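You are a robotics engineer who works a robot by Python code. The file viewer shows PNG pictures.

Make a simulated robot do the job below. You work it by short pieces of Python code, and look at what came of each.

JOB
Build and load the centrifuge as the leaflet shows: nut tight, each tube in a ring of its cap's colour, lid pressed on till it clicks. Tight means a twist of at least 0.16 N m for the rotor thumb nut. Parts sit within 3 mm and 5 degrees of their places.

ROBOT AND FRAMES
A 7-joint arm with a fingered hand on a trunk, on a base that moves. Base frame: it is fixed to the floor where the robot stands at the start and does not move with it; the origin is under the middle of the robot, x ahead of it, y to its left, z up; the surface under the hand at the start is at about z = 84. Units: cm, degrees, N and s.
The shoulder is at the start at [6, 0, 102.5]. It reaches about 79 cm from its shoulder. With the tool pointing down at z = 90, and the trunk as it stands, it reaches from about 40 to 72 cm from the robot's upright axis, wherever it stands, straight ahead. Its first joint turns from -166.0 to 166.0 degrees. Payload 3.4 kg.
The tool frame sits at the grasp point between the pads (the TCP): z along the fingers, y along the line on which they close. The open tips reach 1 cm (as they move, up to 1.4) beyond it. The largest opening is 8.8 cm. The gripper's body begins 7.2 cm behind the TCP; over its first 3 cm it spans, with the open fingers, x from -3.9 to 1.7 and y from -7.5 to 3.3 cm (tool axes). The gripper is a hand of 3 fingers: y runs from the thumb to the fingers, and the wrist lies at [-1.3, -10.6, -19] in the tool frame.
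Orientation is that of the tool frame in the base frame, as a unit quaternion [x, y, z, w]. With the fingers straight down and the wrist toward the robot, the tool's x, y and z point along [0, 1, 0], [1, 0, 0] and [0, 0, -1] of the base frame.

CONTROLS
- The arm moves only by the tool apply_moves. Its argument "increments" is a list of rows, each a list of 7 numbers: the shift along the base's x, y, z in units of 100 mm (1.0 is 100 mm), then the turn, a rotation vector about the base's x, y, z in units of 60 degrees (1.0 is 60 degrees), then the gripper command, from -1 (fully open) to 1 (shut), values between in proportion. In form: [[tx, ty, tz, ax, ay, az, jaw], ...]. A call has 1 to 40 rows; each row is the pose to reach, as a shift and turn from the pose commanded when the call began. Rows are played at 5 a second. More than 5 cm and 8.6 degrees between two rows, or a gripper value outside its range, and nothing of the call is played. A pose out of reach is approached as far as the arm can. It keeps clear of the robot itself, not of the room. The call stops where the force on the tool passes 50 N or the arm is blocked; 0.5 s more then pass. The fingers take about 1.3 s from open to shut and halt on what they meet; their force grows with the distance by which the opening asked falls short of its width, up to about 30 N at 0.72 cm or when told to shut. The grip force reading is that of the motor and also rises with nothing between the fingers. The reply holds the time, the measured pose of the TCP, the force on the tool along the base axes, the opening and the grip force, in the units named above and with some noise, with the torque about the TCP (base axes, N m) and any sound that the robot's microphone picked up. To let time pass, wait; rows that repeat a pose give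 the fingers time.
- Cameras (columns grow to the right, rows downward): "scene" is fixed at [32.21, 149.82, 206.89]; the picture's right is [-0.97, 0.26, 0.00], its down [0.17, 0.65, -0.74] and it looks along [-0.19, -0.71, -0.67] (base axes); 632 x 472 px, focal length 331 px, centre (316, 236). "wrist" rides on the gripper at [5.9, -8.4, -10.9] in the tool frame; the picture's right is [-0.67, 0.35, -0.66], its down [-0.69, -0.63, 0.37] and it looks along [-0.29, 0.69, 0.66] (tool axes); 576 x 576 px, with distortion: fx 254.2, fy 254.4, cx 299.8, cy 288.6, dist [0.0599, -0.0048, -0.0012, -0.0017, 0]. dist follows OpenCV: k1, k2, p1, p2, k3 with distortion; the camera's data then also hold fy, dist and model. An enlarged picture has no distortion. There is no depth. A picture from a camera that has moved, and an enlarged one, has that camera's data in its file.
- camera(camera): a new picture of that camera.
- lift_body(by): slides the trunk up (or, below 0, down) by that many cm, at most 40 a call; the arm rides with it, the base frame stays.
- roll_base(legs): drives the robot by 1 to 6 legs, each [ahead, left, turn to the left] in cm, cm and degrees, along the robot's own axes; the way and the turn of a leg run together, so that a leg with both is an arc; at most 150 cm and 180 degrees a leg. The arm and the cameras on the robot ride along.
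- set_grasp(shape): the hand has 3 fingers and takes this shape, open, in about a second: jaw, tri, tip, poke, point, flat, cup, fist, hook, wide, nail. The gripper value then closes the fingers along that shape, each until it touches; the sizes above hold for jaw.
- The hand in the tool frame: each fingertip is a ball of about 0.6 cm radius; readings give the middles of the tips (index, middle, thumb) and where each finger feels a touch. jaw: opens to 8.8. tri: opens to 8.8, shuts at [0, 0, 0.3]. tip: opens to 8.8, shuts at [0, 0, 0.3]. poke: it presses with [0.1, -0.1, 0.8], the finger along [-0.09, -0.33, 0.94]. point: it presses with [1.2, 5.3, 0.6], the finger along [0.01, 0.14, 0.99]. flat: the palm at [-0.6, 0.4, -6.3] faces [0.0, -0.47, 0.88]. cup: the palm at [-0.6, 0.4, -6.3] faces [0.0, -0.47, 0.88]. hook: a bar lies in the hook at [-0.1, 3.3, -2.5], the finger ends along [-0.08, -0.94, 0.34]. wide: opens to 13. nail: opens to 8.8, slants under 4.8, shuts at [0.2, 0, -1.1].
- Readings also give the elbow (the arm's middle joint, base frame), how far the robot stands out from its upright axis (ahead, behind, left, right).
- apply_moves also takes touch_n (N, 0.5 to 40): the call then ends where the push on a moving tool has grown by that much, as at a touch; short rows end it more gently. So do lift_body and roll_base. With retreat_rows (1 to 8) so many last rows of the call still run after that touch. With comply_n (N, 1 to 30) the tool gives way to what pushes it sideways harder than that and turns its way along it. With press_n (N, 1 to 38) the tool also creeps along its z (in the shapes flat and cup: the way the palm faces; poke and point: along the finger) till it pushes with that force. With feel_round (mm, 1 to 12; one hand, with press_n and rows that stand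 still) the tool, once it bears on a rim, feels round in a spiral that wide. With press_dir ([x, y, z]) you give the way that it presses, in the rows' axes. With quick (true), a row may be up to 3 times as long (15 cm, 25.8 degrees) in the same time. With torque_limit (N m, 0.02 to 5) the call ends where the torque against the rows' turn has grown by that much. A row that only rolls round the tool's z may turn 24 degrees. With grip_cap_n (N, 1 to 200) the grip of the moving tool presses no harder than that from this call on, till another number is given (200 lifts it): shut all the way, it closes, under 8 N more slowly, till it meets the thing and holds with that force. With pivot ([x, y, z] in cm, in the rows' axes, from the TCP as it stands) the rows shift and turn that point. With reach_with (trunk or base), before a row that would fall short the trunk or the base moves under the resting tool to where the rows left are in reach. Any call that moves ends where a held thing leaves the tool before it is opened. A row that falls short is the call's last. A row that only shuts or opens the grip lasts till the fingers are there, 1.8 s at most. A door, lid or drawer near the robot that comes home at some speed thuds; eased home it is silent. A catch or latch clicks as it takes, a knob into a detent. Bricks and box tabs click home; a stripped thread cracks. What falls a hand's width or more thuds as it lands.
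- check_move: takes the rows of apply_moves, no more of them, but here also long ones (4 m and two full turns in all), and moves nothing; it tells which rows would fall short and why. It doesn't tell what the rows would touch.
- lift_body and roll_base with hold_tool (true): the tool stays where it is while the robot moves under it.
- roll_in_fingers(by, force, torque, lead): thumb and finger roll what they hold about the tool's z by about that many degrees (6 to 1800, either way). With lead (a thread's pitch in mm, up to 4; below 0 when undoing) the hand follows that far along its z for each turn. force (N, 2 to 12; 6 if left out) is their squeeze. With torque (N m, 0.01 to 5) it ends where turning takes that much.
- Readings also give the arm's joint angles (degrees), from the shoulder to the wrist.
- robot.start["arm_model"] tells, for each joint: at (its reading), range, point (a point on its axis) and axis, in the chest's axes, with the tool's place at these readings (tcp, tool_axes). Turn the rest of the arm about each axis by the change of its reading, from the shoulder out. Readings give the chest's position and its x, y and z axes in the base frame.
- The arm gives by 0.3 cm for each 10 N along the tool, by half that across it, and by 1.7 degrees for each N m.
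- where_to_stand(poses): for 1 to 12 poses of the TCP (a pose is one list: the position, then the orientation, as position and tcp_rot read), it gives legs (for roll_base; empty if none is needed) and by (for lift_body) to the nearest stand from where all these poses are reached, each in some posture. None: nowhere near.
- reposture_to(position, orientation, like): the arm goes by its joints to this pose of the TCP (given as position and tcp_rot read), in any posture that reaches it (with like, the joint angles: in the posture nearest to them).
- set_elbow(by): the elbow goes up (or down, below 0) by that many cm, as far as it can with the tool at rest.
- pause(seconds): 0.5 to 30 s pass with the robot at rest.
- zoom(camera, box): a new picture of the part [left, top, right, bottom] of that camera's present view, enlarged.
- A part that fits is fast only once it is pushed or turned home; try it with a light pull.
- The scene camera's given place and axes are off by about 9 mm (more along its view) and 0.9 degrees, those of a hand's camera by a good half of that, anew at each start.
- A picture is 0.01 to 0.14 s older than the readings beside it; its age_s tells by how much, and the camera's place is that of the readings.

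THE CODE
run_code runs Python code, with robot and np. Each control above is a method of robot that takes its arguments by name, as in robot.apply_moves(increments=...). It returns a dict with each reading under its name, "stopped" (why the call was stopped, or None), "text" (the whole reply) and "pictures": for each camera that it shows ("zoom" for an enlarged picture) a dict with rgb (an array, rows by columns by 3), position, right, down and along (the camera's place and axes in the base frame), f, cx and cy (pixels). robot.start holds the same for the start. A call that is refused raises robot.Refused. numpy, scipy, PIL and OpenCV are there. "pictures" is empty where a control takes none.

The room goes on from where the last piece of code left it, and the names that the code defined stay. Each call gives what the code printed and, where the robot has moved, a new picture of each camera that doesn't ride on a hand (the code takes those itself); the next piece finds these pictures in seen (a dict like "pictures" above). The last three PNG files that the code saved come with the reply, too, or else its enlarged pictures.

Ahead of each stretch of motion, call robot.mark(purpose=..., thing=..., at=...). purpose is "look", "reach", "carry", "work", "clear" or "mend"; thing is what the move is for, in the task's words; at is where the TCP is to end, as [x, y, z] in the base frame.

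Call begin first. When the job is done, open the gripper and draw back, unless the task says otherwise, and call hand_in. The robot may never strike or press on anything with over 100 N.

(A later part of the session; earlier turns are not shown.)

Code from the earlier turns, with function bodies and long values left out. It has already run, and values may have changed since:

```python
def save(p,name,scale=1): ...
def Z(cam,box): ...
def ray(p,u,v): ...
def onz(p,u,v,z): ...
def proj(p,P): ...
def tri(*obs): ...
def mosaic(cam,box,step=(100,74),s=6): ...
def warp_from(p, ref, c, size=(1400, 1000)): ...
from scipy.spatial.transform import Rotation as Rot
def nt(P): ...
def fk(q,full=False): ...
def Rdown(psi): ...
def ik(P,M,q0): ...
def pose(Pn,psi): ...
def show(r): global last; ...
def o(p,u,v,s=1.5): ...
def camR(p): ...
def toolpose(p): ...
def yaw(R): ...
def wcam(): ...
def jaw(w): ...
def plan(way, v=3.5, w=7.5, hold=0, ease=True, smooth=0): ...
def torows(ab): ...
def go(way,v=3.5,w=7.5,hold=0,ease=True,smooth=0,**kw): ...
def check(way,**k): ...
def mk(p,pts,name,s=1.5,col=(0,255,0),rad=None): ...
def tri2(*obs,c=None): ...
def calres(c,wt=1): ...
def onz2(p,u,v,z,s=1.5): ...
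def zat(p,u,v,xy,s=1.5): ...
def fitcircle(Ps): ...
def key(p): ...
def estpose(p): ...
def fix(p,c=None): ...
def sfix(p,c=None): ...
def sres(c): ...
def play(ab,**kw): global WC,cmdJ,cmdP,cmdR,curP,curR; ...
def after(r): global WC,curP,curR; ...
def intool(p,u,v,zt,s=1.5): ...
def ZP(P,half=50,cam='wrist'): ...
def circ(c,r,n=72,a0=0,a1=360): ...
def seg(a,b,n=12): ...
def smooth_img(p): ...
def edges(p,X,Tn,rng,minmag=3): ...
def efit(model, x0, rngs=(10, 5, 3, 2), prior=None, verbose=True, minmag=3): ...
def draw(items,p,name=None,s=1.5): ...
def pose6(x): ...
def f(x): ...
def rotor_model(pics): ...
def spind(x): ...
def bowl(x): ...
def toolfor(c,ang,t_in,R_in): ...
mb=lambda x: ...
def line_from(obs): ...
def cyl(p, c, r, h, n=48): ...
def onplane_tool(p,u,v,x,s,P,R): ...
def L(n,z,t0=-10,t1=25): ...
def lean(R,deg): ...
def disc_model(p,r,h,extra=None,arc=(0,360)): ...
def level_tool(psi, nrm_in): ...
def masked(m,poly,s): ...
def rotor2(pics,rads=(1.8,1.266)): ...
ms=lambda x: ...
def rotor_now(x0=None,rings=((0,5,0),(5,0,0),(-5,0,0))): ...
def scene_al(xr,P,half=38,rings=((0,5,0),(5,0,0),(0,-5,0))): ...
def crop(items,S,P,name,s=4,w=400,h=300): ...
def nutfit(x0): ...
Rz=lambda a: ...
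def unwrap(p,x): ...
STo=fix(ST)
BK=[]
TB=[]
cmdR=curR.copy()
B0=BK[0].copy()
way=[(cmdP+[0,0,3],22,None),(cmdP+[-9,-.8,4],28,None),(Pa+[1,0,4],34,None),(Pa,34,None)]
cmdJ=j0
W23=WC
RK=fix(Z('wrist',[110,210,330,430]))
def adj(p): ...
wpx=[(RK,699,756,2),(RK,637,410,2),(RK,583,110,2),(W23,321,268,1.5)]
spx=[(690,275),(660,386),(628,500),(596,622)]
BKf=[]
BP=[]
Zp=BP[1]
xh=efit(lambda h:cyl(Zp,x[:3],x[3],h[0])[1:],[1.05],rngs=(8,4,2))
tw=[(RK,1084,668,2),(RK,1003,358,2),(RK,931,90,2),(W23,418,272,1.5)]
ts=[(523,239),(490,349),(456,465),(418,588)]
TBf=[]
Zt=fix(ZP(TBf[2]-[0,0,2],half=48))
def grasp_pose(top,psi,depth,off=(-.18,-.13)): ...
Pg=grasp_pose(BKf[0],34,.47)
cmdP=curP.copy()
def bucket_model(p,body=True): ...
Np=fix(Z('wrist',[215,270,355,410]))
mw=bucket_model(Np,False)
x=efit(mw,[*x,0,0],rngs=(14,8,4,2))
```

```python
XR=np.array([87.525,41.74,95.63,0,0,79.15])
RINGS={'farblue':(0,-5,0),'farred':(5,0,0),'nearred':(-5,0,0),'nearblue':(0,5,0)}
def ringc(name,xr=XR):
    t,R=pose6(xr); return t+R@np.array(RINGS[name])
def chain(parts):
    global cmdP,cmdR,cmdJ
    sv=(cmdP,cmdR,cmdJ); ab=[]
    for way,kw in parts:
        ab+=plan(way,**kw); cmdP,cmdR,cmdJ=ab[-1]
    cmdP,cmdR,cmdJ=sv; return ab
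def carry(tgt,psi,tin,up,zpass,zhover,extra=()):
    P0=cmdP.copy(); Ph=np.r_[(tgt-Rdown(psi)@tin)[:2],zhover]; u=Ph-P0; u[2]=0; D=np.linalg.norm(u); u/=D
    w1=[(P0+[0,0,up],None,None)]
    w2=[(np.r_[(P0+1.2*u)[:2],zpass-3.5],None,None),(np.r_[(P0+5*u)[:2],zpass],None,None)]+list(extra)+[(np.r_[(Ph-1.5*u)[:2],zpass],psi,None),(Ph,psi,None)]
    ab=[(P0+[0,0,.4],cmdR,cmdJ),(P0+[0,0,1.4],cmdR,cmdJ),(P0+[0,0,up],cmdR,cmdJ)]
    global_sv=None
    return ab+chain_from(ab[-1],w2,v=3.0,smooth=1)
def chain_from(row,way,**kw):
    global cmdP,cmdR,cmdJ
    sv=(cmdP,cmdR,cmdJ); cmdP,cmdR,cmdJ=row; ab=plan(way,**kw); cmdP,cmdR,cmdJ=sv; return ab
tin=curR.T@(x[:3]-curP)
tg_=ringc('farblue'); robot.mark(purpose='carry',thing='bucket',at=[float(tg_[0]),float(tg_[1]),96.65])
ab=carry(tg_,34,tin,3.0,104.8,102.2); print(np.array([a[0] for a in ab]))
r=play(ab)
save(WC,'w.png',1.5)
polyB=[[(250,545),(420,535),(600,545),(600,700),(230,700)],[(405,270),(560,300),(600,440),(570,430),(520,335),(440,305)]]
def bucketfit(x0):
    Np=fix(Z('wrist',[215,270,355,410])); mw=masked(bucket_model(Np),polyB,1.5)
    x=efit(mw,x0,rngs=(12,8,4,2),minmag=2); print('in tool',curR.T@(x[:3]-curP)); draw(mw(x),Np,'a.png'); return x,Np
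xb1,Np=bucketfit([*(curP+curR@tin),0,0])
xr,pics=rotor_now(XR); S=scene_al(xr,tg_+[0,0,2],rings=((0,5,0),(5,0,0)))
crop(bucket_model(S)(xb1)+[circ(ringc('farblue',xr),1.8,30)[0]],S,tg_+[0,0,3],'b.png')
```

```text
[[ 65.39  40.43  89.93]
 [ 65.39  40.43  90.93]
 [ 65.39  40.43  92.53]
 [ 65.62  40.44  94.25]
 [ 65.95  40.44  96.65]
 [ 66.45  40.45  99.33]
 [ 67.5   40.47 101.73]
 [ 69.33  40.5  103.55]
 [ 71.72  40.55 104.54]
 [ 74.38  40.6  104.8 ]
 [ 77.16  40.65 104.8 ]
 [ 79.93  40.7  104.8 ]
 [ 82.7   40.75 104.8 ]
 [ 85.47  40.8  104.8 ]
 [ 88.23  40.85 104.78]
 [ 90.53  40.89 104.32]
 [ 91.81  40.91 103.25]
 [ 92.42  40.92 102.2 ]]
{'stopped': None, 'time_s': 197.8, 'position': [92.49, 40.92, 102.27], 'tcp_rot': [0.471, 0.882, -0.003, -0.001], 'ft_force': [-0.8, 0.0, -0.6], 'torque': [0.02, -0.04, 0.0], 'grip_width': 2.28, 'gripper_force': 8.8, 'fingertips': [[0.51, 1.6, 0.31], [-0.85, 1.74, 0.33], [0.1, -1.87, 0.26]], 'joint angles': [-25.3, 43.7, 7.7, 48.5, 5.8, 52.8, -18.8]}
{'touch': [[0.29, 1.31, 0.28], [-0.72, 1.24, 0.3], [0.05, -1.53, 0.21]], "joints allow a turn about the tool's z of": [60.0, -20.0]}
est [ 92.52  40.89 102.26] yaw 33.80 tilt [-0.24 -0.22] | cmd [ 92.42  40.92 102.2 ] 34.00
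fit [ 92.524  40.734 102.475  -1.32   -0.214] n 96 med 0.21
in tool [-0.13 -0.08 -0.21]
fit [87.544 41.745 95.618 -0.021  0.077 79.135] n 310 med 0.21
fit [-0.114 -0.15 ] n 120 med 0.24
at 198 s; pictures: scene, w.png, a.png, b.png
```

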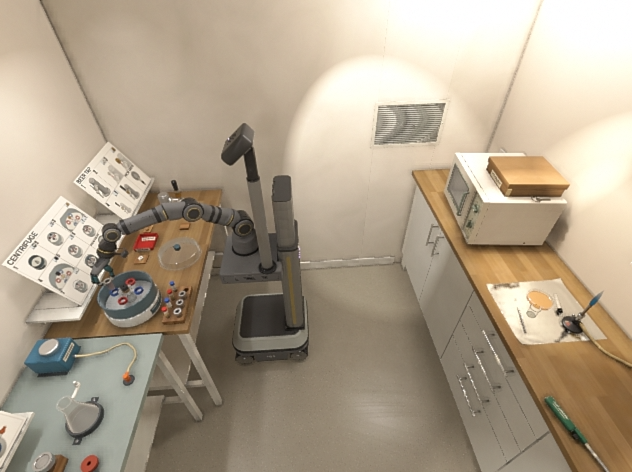

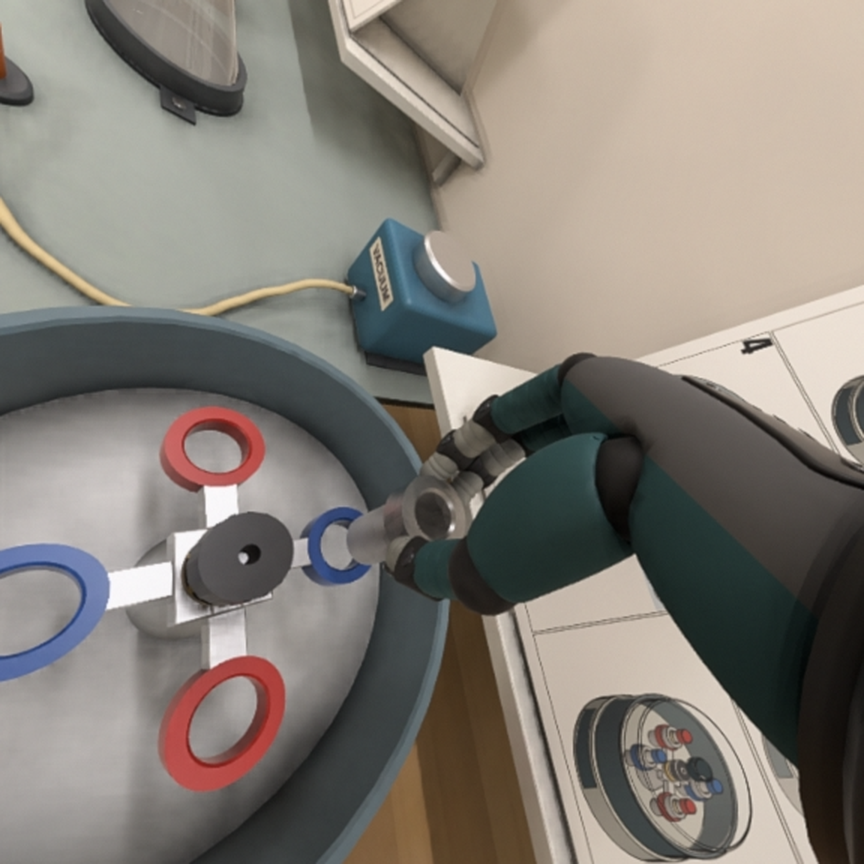

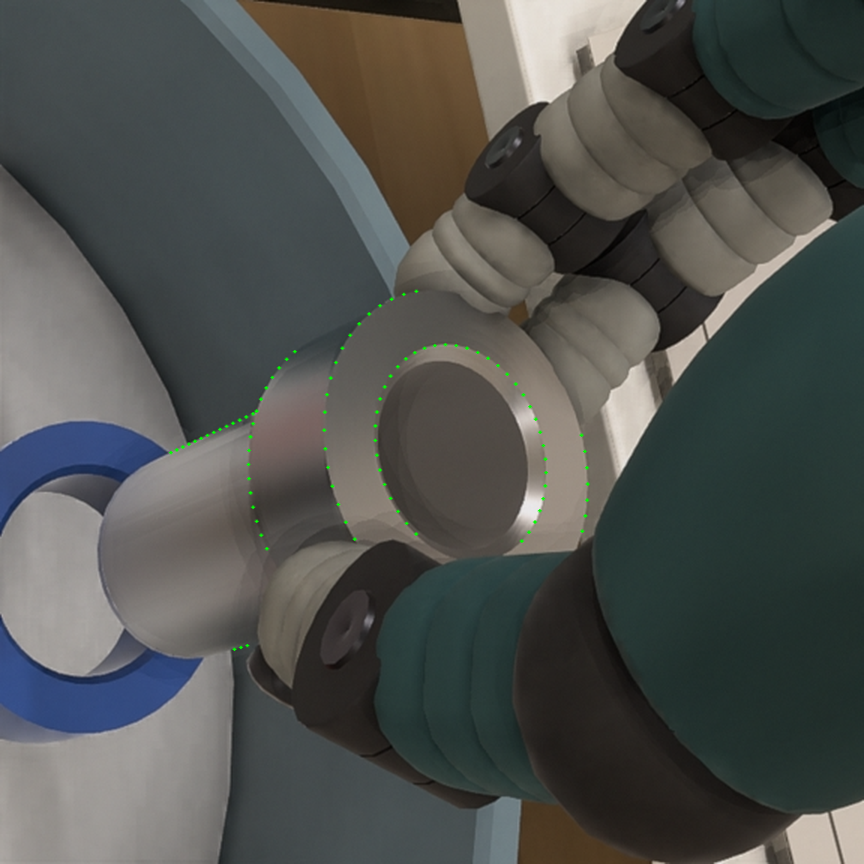

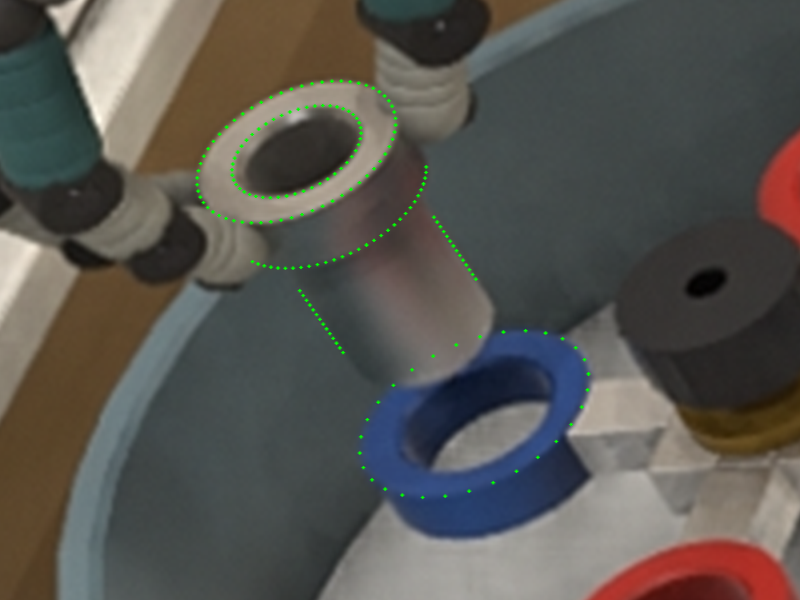

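```python
def insert(x,tgt,ztop_end,first=.9,over=.15,touch=3,v=.45):
    global cmdR
    nrm=Rot.from_euler('xy',x[3:5],degrees=True).as_matrix()[:,2]; dR=Rot.from_rotvec(np.cross(nrm,[0,0,1])).as_matrix()
    top=curP+dR@(x[:3]-curP); d=np.r_[np.array(tgt[:2])-top[:2],0]; dz=top[2]-ztop_end; print('shift',d,'down',round(dz,2))
    P1=cmdP+d; Rn=dR@cmdR; z0=curP[2]
    r=go([(P1-[0,0,first],Rn,None),(P1-[0,0,dz+over],Rn,None)],v=v,w=1.2,ease=False,touch_n=touch)
    print('went down',round(z0-curP[2],2),'of',round(dz,2)); return r
tin=curR.T@(xb1[:3]-curP)
r=insert(xb1,ringc('farblue',xr),xr[2]+1.2)
xb1s,Np=bucketfit([*(curP+curR@tin),0,0])
S=ZP(tg_+[0,0,2],half=30,cam='scene'); save(S,'b.png',1.6)
```

```text
shift [-0.07  0.07  0.  ] down 5.65
{'stopped': None, 'time_s': 200.9, 'position': [92.33, 40.88, 96.61], 'tcp_rot': [0.471, 0.882, 0.007, -0.007], 'ft_force': [0.5, 0.2, 1.9], 'torque': [-0.01, 0.01, -0.02], 'grip_width': 2.27, 'gripper_force': 8.8, 'fingertips': [[0.51, 1.6, 0.31], [-0.85, 1.74, 0.33], [0.1, -1.87, 0.26]], 'joint angles': [-23.3, 43.8, 9.4, 59.4, 7.7, 41.8, -21.5]}
{'touch': [[0.29, 1.31, 0.31], [-0.74, 1.23, 0.28], [-0.02, -1.45, 0.18]], "joints allow a turn about the tool's z of": [70.0, -30.0]}
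est [92.38 40.91 96.51] yaw 33.73 tilt [-0.35  1.11] | cmd [92.35 41.   96.4 ] 33.99
went down 5.75 of 5.65
fit [92.683 40.761 96.472 -1.503 -0.302] n 75 med 0.42
in tool [-0.29  0.17  0.03]
at 201 s; pictures: scene, a.png, b.png
```

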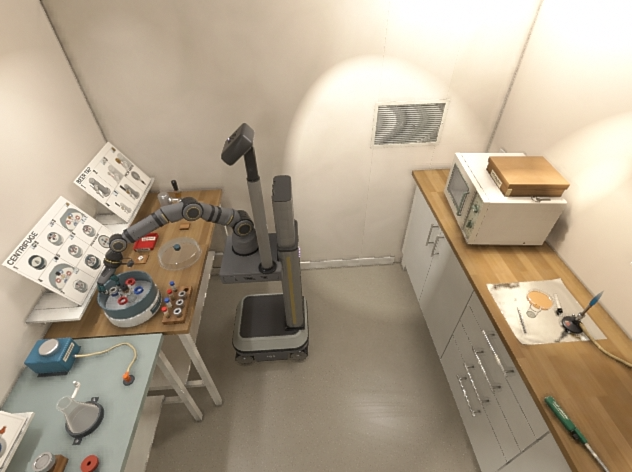

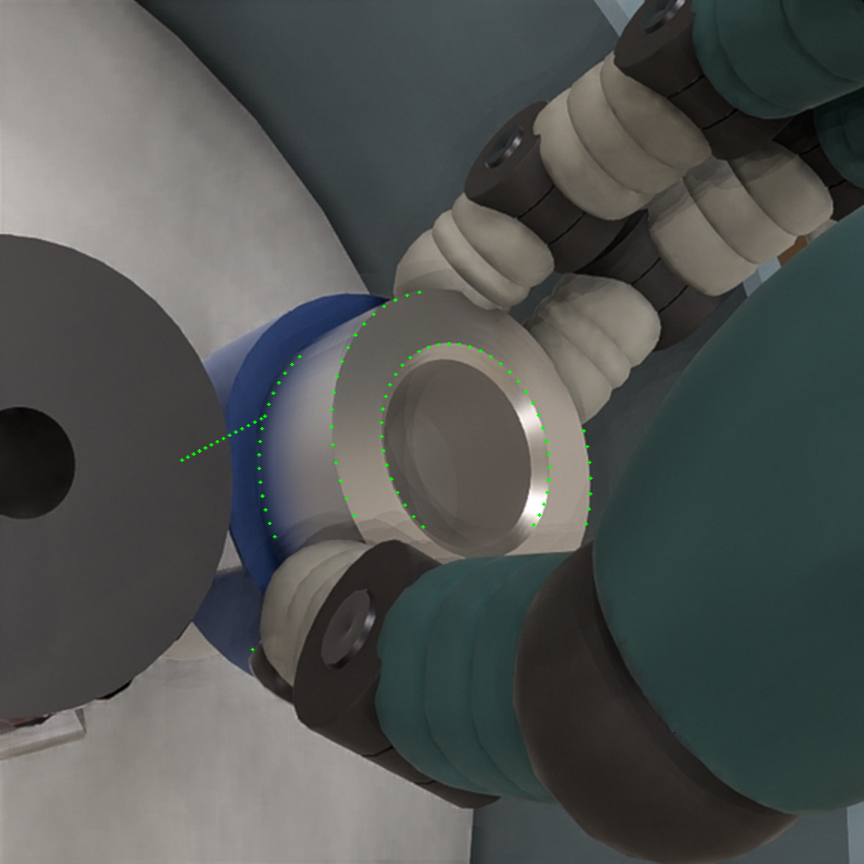

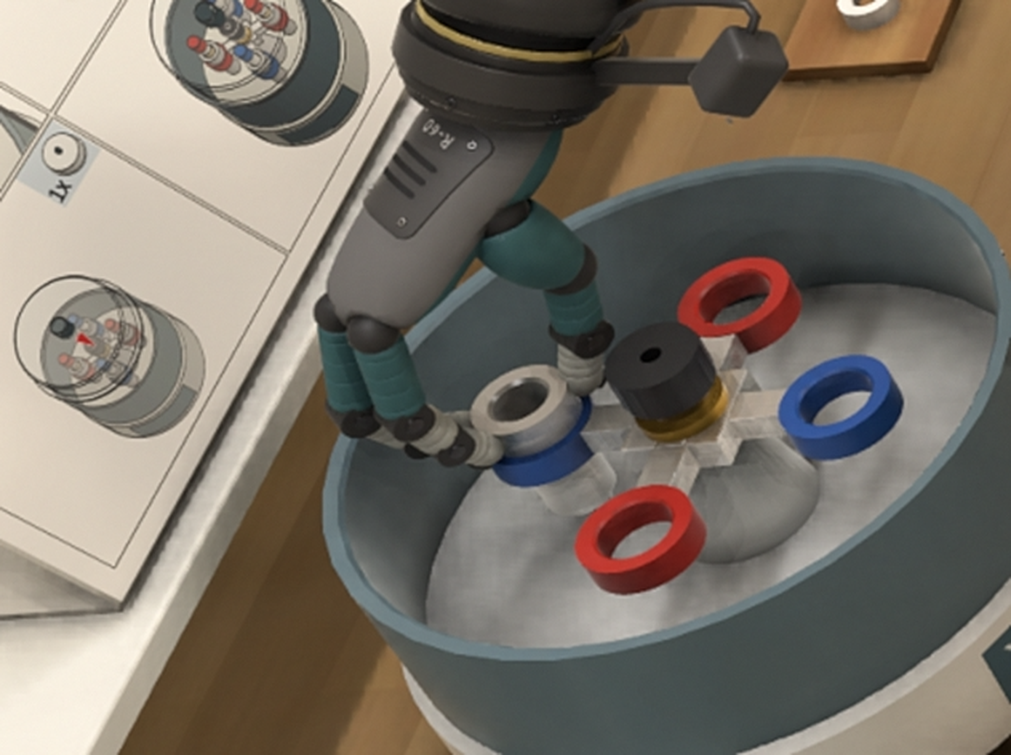

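```python
def release_and_fetch(thing,nxt,Pg,psi,wopen,wnext,zup=101,zin=4.3):
    global cmdP,cmdR
    robot.mark(purpose='clear',thing=thing,at=[float(cmdP[0]),float(cmdP[1]),zup])
    P0=cmdP.copy()+[0,0,.12]
    r=robot.apply_moves(increments=torows([(P0,cmdR,jaw(wopen))])); show(r); globals()['cmdJ']=jaw(wopen); cmdP=P0
    robot.mark(purpose='reach',thing=nxt,at=[float(x) for x in Pg])
    u=Pg-P0; u[2]=0; u/=np.linalg.norm(u)
    ab=[(P0+[0,0,.6],cmdR,cmdJ),(P0+[0,0,2.0],cmdR,cmdJ)]
    ab+=chain_from(ab[-1],[(np.r_[P0[:2],zup-.8],None,None),(np.r_[(P0+4*u)[:2],zup+.6],None,None),(np.r_[(Pg-5*u)[:2],zup-.5],psi,jaw(wnext)),(Pg+[0,0,zin+2],psi,None),(Pg+[0,0,zin],psi,None)],v=3.2,smooth=1,ease=False)
    ab+=[(Pg+[0,0,z],Rdown(psi),jaw(wnext)) for z in (zin*.58,zin*.28,zin*.08,0)]
    return play(ab)
Pg=grasp_pose(BKf[1],34,.47)
r=release_and_fetch('bucket','bucket',Pg,34,4.2,4.25)
def precheck(top):
    Np=fix(Z('wrist',[215,270,355,410])); mw=bucket_model(Np,False)
    x=efit(lambda x:mw(np.r_[x,0,0]),top[:3],rngs=(14,8,4,2)); t=curR.T@(x-curP); print('in tool',t); draw(mw(np.r_[x,0,0]),Np,'a.png'); return x,t
x,t=precheck(BKf[1])
assert r['stopped'] is None and np.abs(t-[-.18,-.13,-.19]).max()<.3
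r=go([(None,None,1.0)],hold=2,grip_cap_n=9)
assert r['grip_width']>1.8
tin=np.array([-.14,-.08,t[2]])
tg_=ringc('farred'); robot.mark(purpose='carry',thing='bucket',at=[float(tg_[0]),float(tg_[1]),96.65])
r=play(carry(tg_,34,tin,3.0,104.0,102.2))
xb1,Np=bucketfit([*(curP+curR@tin),0,0])
xr,pics=rotor_now(XR,rings=((0,5,0),(5,0,0),(-5,0,0))); S=scene_al(xr,tg_+[0,0,2],rings=((0,5,0),(5,0,0)))
crop(bucket_model(S)(xb1)+[circ(ringc('farred',xr),1.8,30)[0]],S,tg_+[0,0,3],'b.png'); save(WC,'w.png',1.5)
```

```text
{'stopped': None, 'time_s': 201.7, 'position': [92.29, 40.9, 96.61], 'tcp_rot': [0.471, 0.882, 0.008, -0.008], 'ft_force': [0.2, -0.1, 0.6], 'torque': [0.0, 0.01, 0.0], 'grip_width': 2.77, 'gripper_force': 0.0, 'fingertips': [[0.47, 1.93, 0.38], [-0.98, 2.09, 0.32], [-0.09, -2.22, 0.28]], 'joint angles': [-23.3, 43.7, 9.4, 59.5, 7.7, 41.9, -21.5]}
{"joints allow a turn about the tool's z of": [70.0, -30.0]}
{'stopped': None, 'time_s': 205.8, 'position': [66.31, 45.01, 89.64], 'tcp_rot': [0.471, 0.882, 0.002, -0.002], 'ft_force': [-0.2, -1.5, -0.4], 'torque': [0.03, 0.01, -0.02], 'grip_width': 4.12, 'gripper_force': 0.0, 'fingertips': [[0.52, 2.69, 0.32], [-0.97, 2.62, 0.32], [-0.03, -2.81, 0.33]], 'joint angles': [-38.0, 4.9, 13.7, 130.5, -28.8, 8.7, 32.7]}
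{"joints allow a turn about the tool's z of": [0.0, 0.0]}
est [66.3  45.06 89.54] yaw 33.73 tilt [-0.03  0.33] | cmd [66.22 45.05 89.54] 34.00
fit [66.265 44.849 89.736] n 121 med 0.06
in tool [-0.15 -0.15 -0.19]
{'stopped': None, 'time_s': 207.3, 'position': [66.31, 45.0, 89.64], 'tcp_rot': [0.472, 0.882, 0.002, -0.001], 'ft_force': [0.5, 0.2, 0.0], 'torque': [0.01, 0.01, -0.01], 'grip_width': 2.29, 'gripper_force': 8.9, 'fingertips': [[0.54, 1.74, 0.31], [-0.91, 1.79, 0.41], [0.0, -1.91, 0.21]], 'joint angles': [-38.0, 4.9, 13.7, 130.5, -28.8, 8.7, 32.8]}
{'mean force': [-0.03, -0.14, -0.18], 'touch': [[0.34, 1.45, 0.31], [-0.67, 1.42, 0.51], [-0.02, -1.4, 0.27]], "joints allow a turn about the tool's z of": [0.0, 0.0]}
est [66.31 45.05 89.55] yaw 33.67 tilt [0.01 0.32] | cmd [66.22 45.05 89.54] 34.00
{'stopped': None, 'time_s': 210.9, 'position': [88.5, 46.66, 102.19], 'tcp_rot': [0.473, 0.881, -0.001, 0.0], 'ft_force': [0.1, 0.1, -0.7], 'torque': [-0.01, 0.0, 0.0], 'grip_width': 2.23, 'gripper_force': 8.8, 'fingertips': [[0.65, 1.57, 0.34], [-1.03, 1.75, 0.4], [0.0, -1.91, 0.21]], 'joint angles': [-31.2, 38.1, 9.7, 58.1, -1.1, 47.7, -8.3]}
{'touch': [[0.37, 1.27, 0.34], [-0.8, 1.42, 0.27], [-0.04, -1.43, 0.27]], "joints allow a turn about the tool's z of": [60.0, -40.0]}
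est [ 88.56  46.63 102.1 ] yaw 33.53 tilt [-0.11 -0.19] | cmd [ 88.45  46.81 102.2 ] 34.00
fit [ 88.673  46.464 102.315   0.242   2.169] n 88 med 0.21
in tool [-0.2  -0.   -0.21]
fit [87.519 41.653 95.642 -0.067  0.093 79.063] n 301 med 0.22
fit [-0.139 -0.063] n 111 med 0.24
at 211 s; pictures: scene, a.png, b.png, w.png
```

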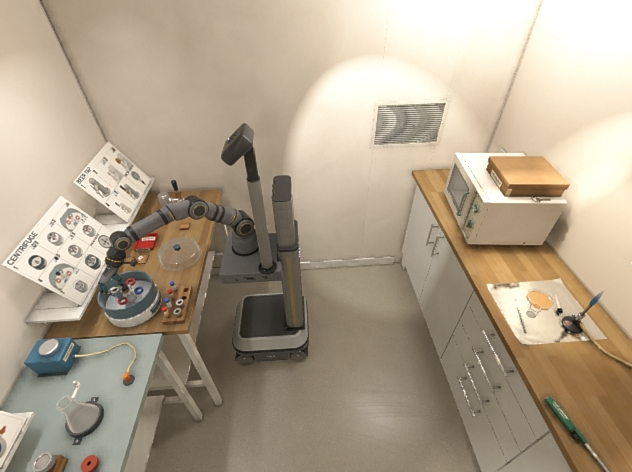

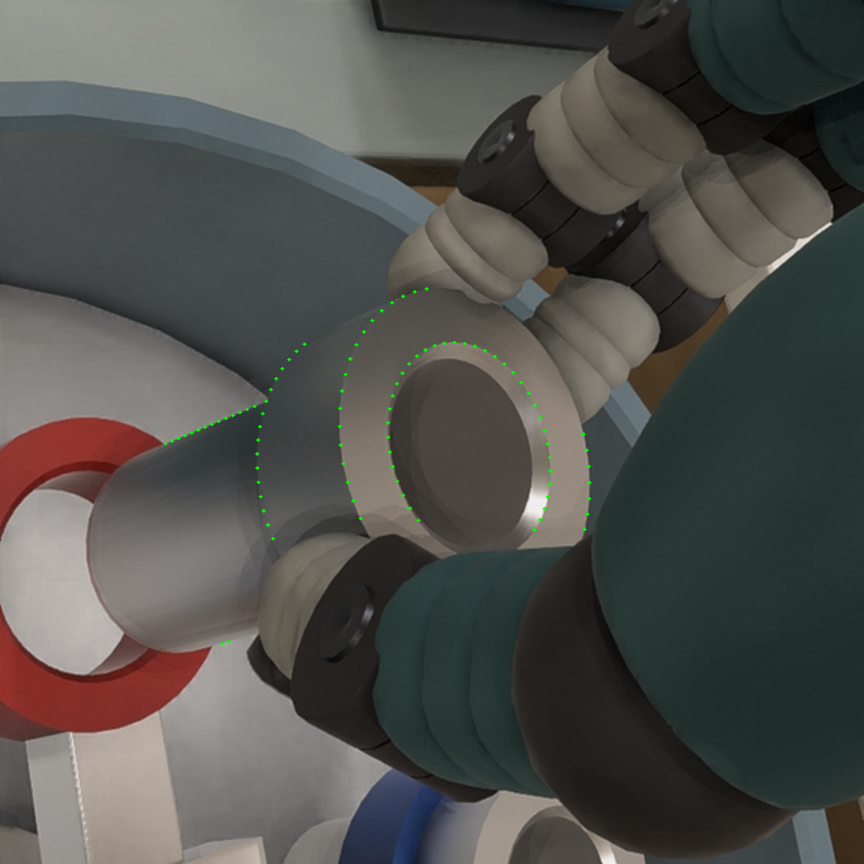

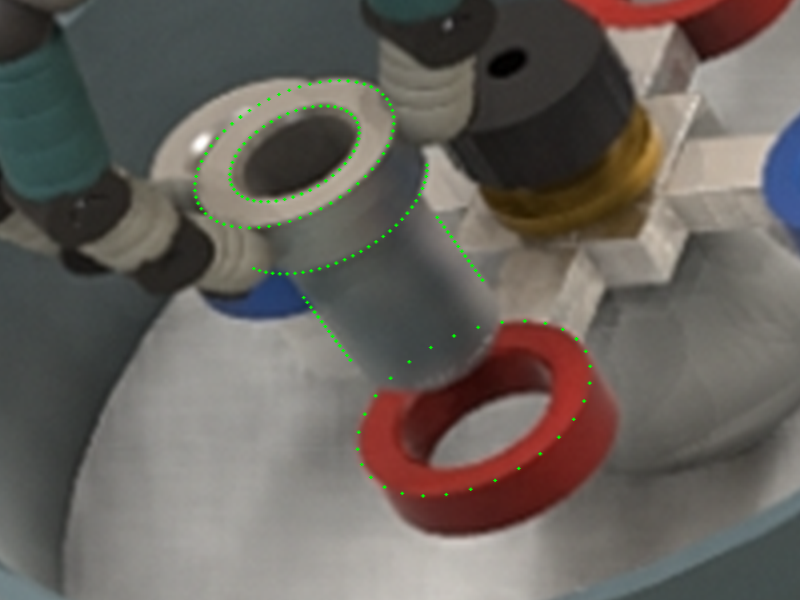

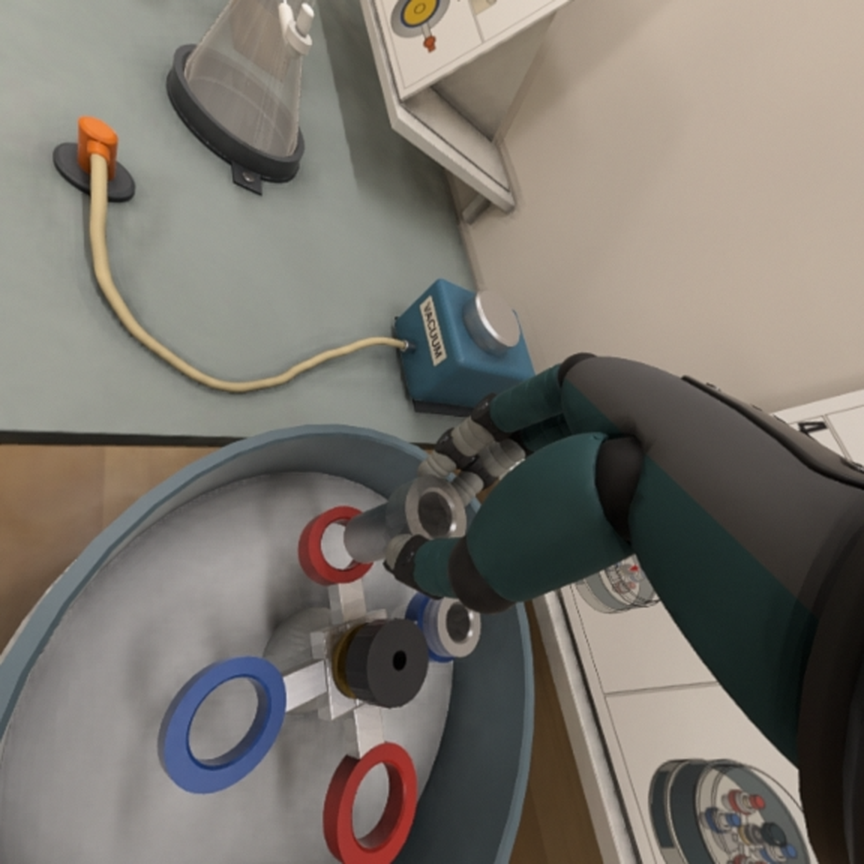

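```python
def release_and_fetch(thing,nxt,Pg,psi,wopen,wnext,zup=101,zin=4.3):
    global cmdP,cmdR,cmdJ
    robot.mark(purpose='clear',thing=thing,at=[float(cmdP[0]),float(cmdP[1]),zup])
    P0=cmdP.copy()
    r=robot.apply_moves(increments=torows([(P0,cmdR,jaw(wopen))])); show(r); cmdJ=jaw(wopen)
    robot.mark(purpose='reach',thing=nxt,at=[float(x) for x in Pg])
    u=Pg-P0; u[2]=0; u/=np.linalg.norm(u)
    ab=[(P0+[0,0,.7],cmdR,cmdJ),(P0+[0,0,2.1],cmdR,cmdJ)]
    ab+=chain_from(ab[-1],[(np.r_[P0[:2],zup-.8],None,None),(np.r_[(P0+4*u)[:2],zup+.6],None,None),(np.r_[(Pg-5*u)[:2],zup-.5],psi,jaw(wnext)),(Pg+[0,0,zin+2],psi,None),(Pg+[0,0,zin],psi,None)],v=3.2,smooth=1,ease=False)
    ab+=[(Pg+[0,0,z],Rdown(psi),jaw(wnext)) for z in (zin*.58,zin*.28,zin*.08,0)]
    return play(ab)
z_=curP[2]-(xb1[2]-xr[2]-1.2)
r=insert(xb1,ringc('farred',xr),xr[2]+1.2,over=.12)
assert abs(curP[2]-z_)<.3
Pg=grasp_pose(BKf[2],34,.47)
r=release_and_fetch('bucket','bucket',Pg,34,4.2,4.25)
x,t=precheck(BKf[2])
assert r['stopped'] is None and np.abs(t-[-.18,-.13,-.19]).max()<.3
r=go([(None,None,1.0)],hold=2,grip_cap_n=9)
assert r['grip_width']>1.8
tin=np.array([-.16,-.05,t[2]])
tg_=ringc('nearred'); robot.mark(purpose='carry',thing='bucket',at=[float(tg_[0]),float(tg_[1]),96.65])
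r=play(carry(tg_,30,tin,3.0,104.0,102.2))
xb1,Np=bucketfit([*(curP+curR@tin),0,0])
xr,pics=rotor_now(XR,rings=((0,5,0),(-5,0,0))); S=scene_al(xr,tg_+[0,0,2],rings=((0,5,0),(-5,0,0)))
crop(bucket_model(S)(xb1)+[circ(ringc('nearred',xr),1.8,30)[0]],S,tg_+[0,0,3],'b.png'); save(WC,'w.png',1.5)
```

```text
shift [-0.2  0.1  0. ] down 5.48
{'stopped': None, 'time_s': 214.0, 'position': [88.32, 46.83, 96.73], 'tcp_rot': [0.473, 0.881, 0.005, 0.018], 'ft_force': [0.2, -0.8, -1.0], 'torque': [0.0, -0.02, 0.0], 'grip_width': 2.27, 'gripper_force': 9.0, 'fingertips': [[0.55, 1.58, 0.31], [-0.85, 1.66, 0.36], [0.07, -1.88, 0.2]], 'joint angles': [-31.5, 37.3, 9.2, 70.1, -2.1, 34.6, -8.0]}
{'touch': [[0.47, 1.31, 0.31], [-0.73, 1.31, 0.27], [0.06, -1.54, 0.23]], "joints allow a turn about the tool's z of": [70.0, -50.0]}
est [88.25 46.81 96.63] yaw 33.60 tilt [ 2.08 -0.42] | cmd [88.26 46.91 96.6 ] 34.02
went down 5.47 of 5.48
{'stopped': None, 'time_s': 215.4, 'position': [88.32, 46.83, 96.74], 'tcp_rot': [0.473, 0.881, 0.006, 0.018], 'ft_force': [-0.2, -0.4, -0.7], 'torque': [0.0, 0.0, -0.02], 'grip_width': 3.99, 'gripper_force': 0.1, 'fingertips': [[0.48, 2.65, 0.34], [-0.86, 2.73, 0.33], [-0.02, -2.81, 0.35]], 'joint angles': [-31.5, 37.3, 9.2, 70.0, -2.1, 34.6, -8.0]}
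{'mean force': [-0.03, -0.06, -0.07], "joints allow a turn about the tool's z of": [70.0, -50.0]}
{'stopped': None, 'time_s': 218.9, 'position': [66.94, 49.72, 89.58], 'tcp_rot': [0.47, 0.883, 0.0, 0.0], 'ft_force': [-0.3, 0.7, 0.8], 'torque': [-0.02, 0.03, 0.03], 'grip_width': 3.99, 'gripper_force': 0.0, 'fingertips': [[0.48, 2.65, 0.34], [-0.86, 2.73, 0.33], [-0.02, -2.81, 0.35]], 'joint angles': [-53.7, 11.6, 3.2, 121.5, -34.1, 12.5, 41.9]}
{"joints allow a turn about the tool's z of": [170.0, 0.0]}
est [67.03 49.72 89.58] yaw 33.90 tilt [-0.02 -0.02] | cmd [67.06 49.67 89.55] 34.00
fit [67.061 49.498 89.752] n 122 med 0.01
in tool [-0.2  -0.1  -0.18]
{'stopped': None, 'time_s': 220.5, 'position': [66.98, 49.71, 89.59], 'tcp_rot': [0.47, 0.883, 0.0, 0.0], 'ft_force': [0.7, -0.5, 0.2], 'torque': [0.01, 0.0, 0.01], 'grip_width': 2.17, 'gripper_force': 8.7, 'fingertips': [[0.56, 1.7, 0.38], [-1.01, 1.83, 0.37], [-0.02, -1.77, 0.27]], 'joint angles': [-53.7, 11.7, 3.2, 121.4, -34.1, 12.5, 41.8]}
{'mean force': [0.11, -0.03, -0.02], 'touch': [[0.45, 1.37, 0.34], [-0.69, 1.38, 0.33], [0.06, -1.38, 0.29]], "joints allow a turn about the tool's z of": [170.0, 0.0]}
est [67.07 49.72 89.58] yaw 33.91 tilt [-0.01 -0.03] | cmd [67.06 49.67 89.55] 34.00
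{'stopped': None, 'time_s': 224.5, 'position': [86.48, 36.98, 102.09], 'tcp_rot': [0.502, 0.865, 0.001, 0.002], 'ft_force': [0.3, -0.8, -0.7], 'torque': [0.05, -0.02, -0.04], 'grip_width': 2.15, 'gripper_force': 9.2, 'fingertips': [[0.7, 1.55, 0.47], [-1.01, 1.83, 0.37], [-0.02, -1.77, 0.27]], 'joint angles': [-24.1, 23.0, 4.1, 80.5, 10.8, 40.7, -20.4]}
{'touch': [[0.42, 1.26, 0.38], [-0.72, 1.46, 0.22], [0.03, -1.4, 0.24]], "joints allow a turn about the tool's z of": [100.0, -60.0]}
est [ 86.53  36.96 102.2 ] yaw 29.69 tilt [0.26 0.02] | cmd [ 86.55  36.99 102.2 ] 30.00
fit [ 86.655  36.791 102.383  -0.677   1.882] n 93 med 0.23
in tool [-0.21  0.03 -0.19]
fit [87.517 41.766 95.576  0.16   0.25  79.341] n 194 med 0.19
fit [-0.134 -0.169] n 115 med 0.23
at 224 s; pictures: scene, a.png, b.png, w.png
```

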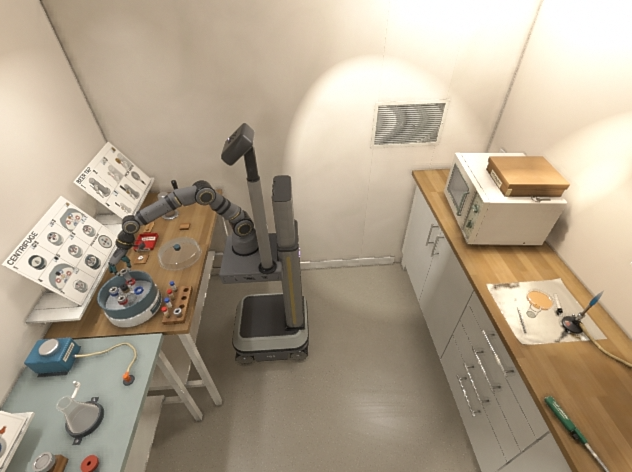

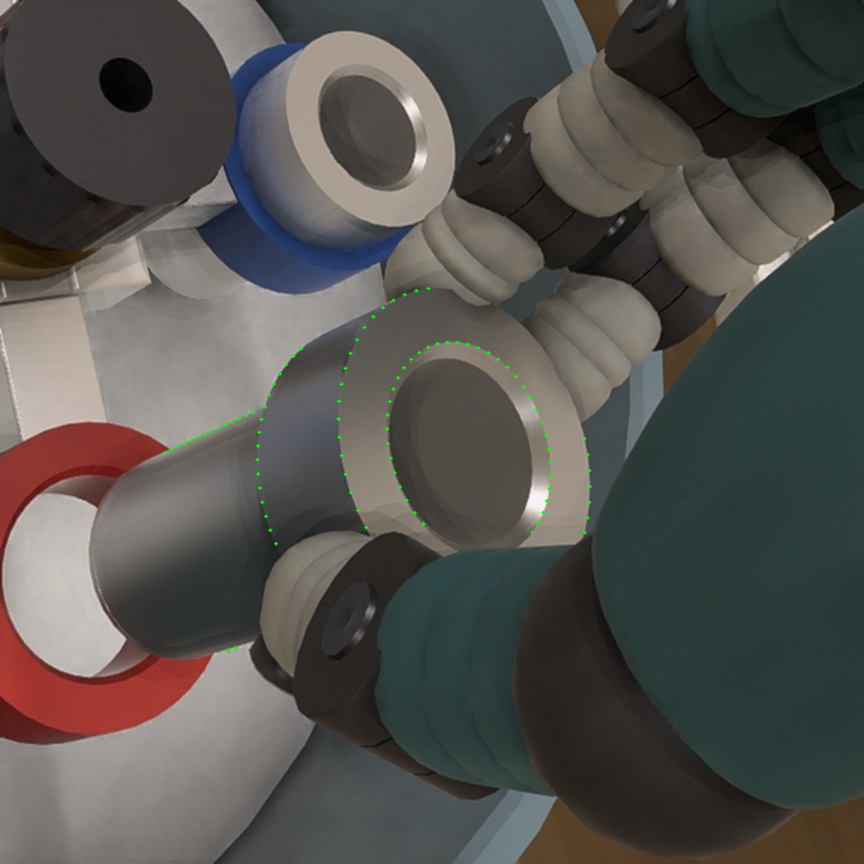

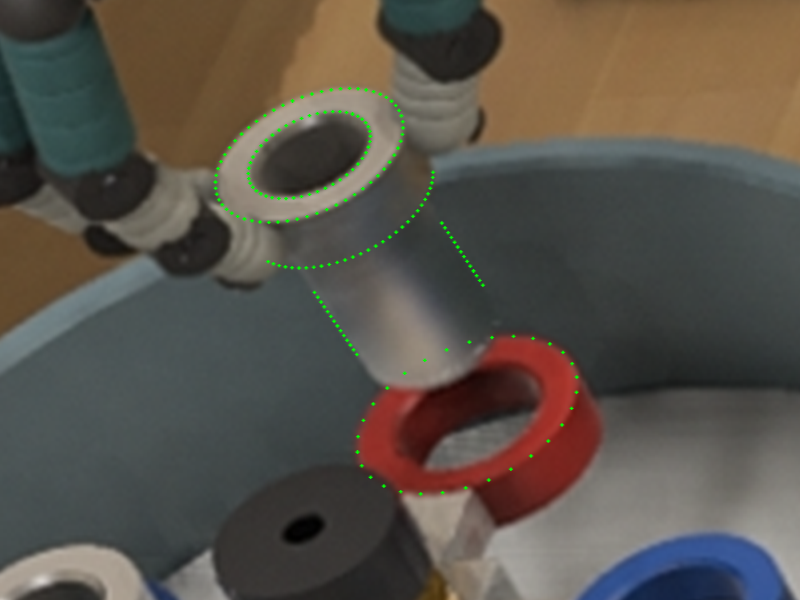

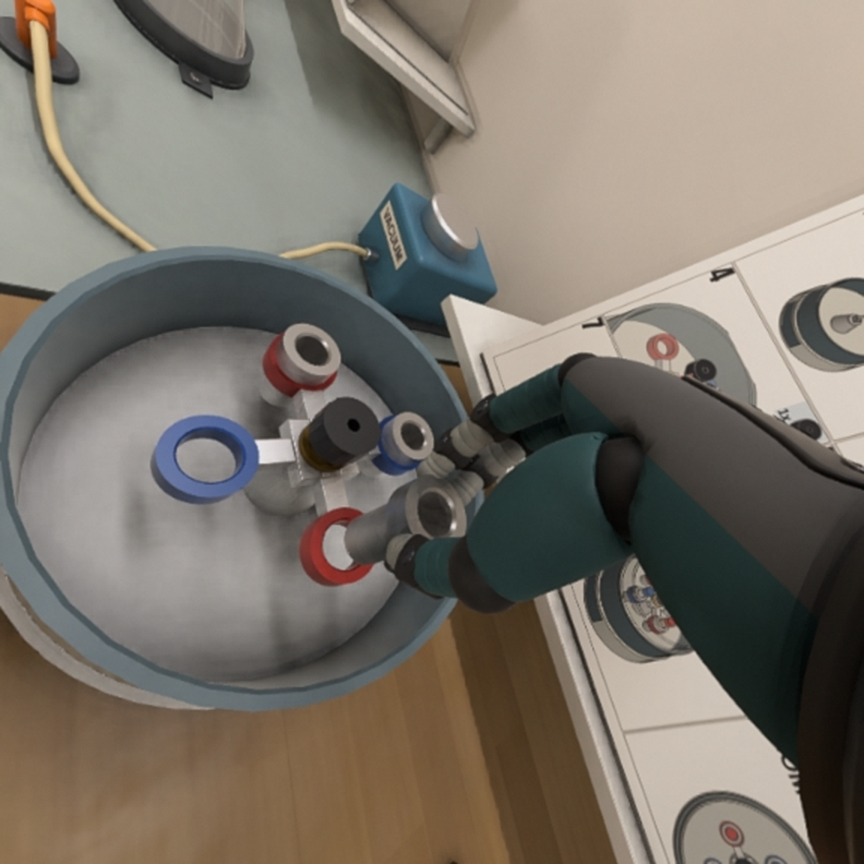

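```python
def seated(name,xr,arc=None,show_=None):
    c=ringc(name,xr)+[0,0,1.2]; Zp=fix(ZP(c,half=48))
    def m(x):
        R=Rot.from_euler('xy',x[3:5],degrees=True).as_matrix()
        return [(Zp,X@R.T+x[:3],Tn@R.T) for X,Tn in (circ([0,0,0],1.5,60),circ([0,0,0],.976,48))]
    x=efit(m,[*c,0,0],rngs=(10,6,3,2),verbose=False); print(name,'bucket vs ring',x[:3]-c,'tilt',x[3:])
    if show_: draw(m(x),Zp,show_)
    return x
seated('farred',xr); seated('farblue',xr)
z_=curP[2]-(xb1[2]-xr[2]-1.2)
r=insert(xb1,ringc('nearred',xr),xr[2]+1.2,over=.15)
assert abs(curP[2]-z_)<.3
Pg=grasp_pose(BKf[3],38,.47)
r=release_and_fetch('bucket','bucket',Pg,38,4.1,4.25)
x,t=precheck(BKf[3])
assert r['stopped'] is None and np.abs(t-[-.18,-.13,-.19]).max()<.3
r=go([(None,None,1.0)],hold=2,grip_cap_n=9)
assert r['grip_width']>1.8
tin=np.array([-.19,0,t[2]])
tg_=ringc('nearblue'); robot.mark(purpose='carry',thing='bucket',at=[float(tg_[0]),float(tg_[1]),96.65])
r=play(carry(tg_,44,tin,3.0,104.0,102.2))
xb1,Np=bucketfit([*(curP+curR@tin),0,0])
Zr=fix(ZP(tg_,half=55)); mr=lambda x:[(Zr,*circ(x,1.8,60,110,300)),(Zr,*circ(x,1.266,60,110,300))]
xring=efit(mr,tg_,rngs=(12,6,3,2)); draw(mr(xring),Zr,'c.png')
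xr=np.r_[XR[:3]+xring-tg_,XR[3:]]
S=scene_al(xr,tg_+[0,0,2],rings=((0,5,0),))
crop(bucket_model(S)(xb1)+[circ(xring,1.8,30)[0]],S,tg_+[0,0,3],'b.png')
```

```text
farred bucket vs ring [-0.1   0.02  0.04] tilt [-0.15  0.  ]
farblue bucket vs ring [ 0.02 -0.02  0.03] tilt [-0.03 -0.04]
shift [-0.06  0.06  0.  ] down 5.61
{'stopped': None, 'time_s': 227.6, 'position': [86.45, 37.03, 96.46], 'tcp_rot': [0.503, 0.864, 0.016, 0.01], 'ft_force': [-0.2, -0.4, 1.6], 'torque': [-0.01, -0.02, 0.03], 'grip_width': 2.21, 'gripper_force': 8.6, 'fingertips': [[0.52, 1.58, 0.31], [-0.96, 1.78, 0.32], [0.12, -1.87, 0.36]], 'joint angles': [-22.1, 24.8, 6.3, 89.4, 13.8, 28.4, -24.7]}
{'touch': [[0.27, 1.32, 0.28], [-0.74, 1.48, 0.26], [0.12, -1.46, 0.36]], "joints allow a turn about the tool's z of": [110.0, -70.0]}
est [86.51 36.98 96.5 ] yaw 29.60 tilt [1.99 0.96] | cmd [86.49 37.06 96.44] 30.01
went down 5.7 of 5.61
{'stopped': None, 'time_s': 229.0, 'position': [86.56, 37.01, 96.51], 'tcp_rot': [0.503, 0.864, 0.016, 0.01], 'ft_force': [0.1, -1.0, -0.9], 'torque': [-0.02, 0.0, 0.02], 'grip_width': 4.01, 'gripper_force': 0.1, 'fingertips': [[0.53, 2.7, 0.44], [-0.93, 2.6, 0.23], [0.02, -2.7, 0.32]], 'joint angles': [-22.1, 24.9, 6.3, 89.5, 13.8, 28.4, -24.7]}
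{'mean force': [0.0, -0.07, 1.07], "joints allow a turn about the tool's z of": [110.0, -70.0]}
{'stopped': None, 'time_s': 232.6, 'position': [67.94, 54.26, 89.64], 'tcp_rot': [0.441, 0.898, 0.001, 0.001], 'ft_force': [-0.6, -0.4, 0.2], 'torque': [0.0, -0.02, 0.02], 'grip_width': 4.12, 'gripper_force': 0.0, 'fingertips': [[0.53, 2.7, 0.44], [-0.96, 2.7, 0.25], [0.02, -2.7, 0.32]], 'joint angles': [-59.1, 18.6, 0.8, 111.7, -25.7, 14.4, 32.9]}
{"joints allow a turn about the tool's z of": [130.0, 0.0]}
est [67.95 54.26 89.63] yaw 37.68 tilt [0.03 0.07] | cmd [67.89 54.29 89.55] 38.00
fit [67.939 54.051 89.727] n 117 med 0.03
in tool [-0.16 -0.13 -0.1 ]
{'stopped': None, 'time_s': 234.4, 'position': [67.92, 54.26, 89.63], 'tcp_rot': [0.441, 0.898, 0.001, 0.001], 'ft_force': [-0.9, 0.0, -0.2], 'torque': [-0.01, -0.04, 0.01], 'grip_width': 2.07, 'gripper_force': 9.1, 'fingertips': [[0.43, 1.61, 0.38], [-1.02, 1.73, 0.35], [0.03, -1.98, 0.31]], 'joint angles': [-59.1, 18.6, 0.7, 111.7, -25.7, 14.4, 33.0]}
{'mean force': [-0.28, 0.14, 0.1], 'touch': [[0.41, 1.29, 0.46], [-0.82, 1.45, 0.29], [0.02, -1.53, 0.34]], "joints allow a turn about the tool's z of": [130.0, 0.0]}
est [67.95 54.25 89.62] yaw 37.65 tilt [0.03 0.07] | cmd [67.89 54.29 89.55] 38.00
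{'stopped': None, 'time_s': 237.7, 'position': [82.41, 42.81, 102.19], 'tcp_rot': [0.394, 0.919, 0.002, -0.002], 'ft_force': [-0.1, 0.3, -0.4], 'torque': [-0.02, 0.0, -0.03], 'grip_width': 2.06, 'gripper_force': 9.2, 'fingertips': [[0.43, 1.61, 0.38], [-1.02, 1.73, 0.35], [0.03, -1.98, 0.31]], 'joint angles': [-28.5, 21.1, 5.6, 83.4, 17.5, 42.3, -32.0]}
{'touch': [[0.44, 1.24, 0.42], [-0.8, 1.44, 0.35], [-0.04, -1.52, 0.3]], "joints allow a turn about the tool's z of": [110.0, -60.0]}
est [ 82.45  42.84 102.19] yaw 43.60 tilt [-0.15  0.31] | cmd [ 82.48  42.82 102.2 ] 44.00
fit [ 82.611  42.605 102.322   0.507   2.11 ] n 92 med 0.2
in tool [-0.28 -0.05 -0.13]
fit [82.607 42.739 95.597] n 101 med 0.09
fit [-0.152 -0.172] n 52 med 0.22
at 238 s; pictures: scene, a.png, c.png, b.png
```

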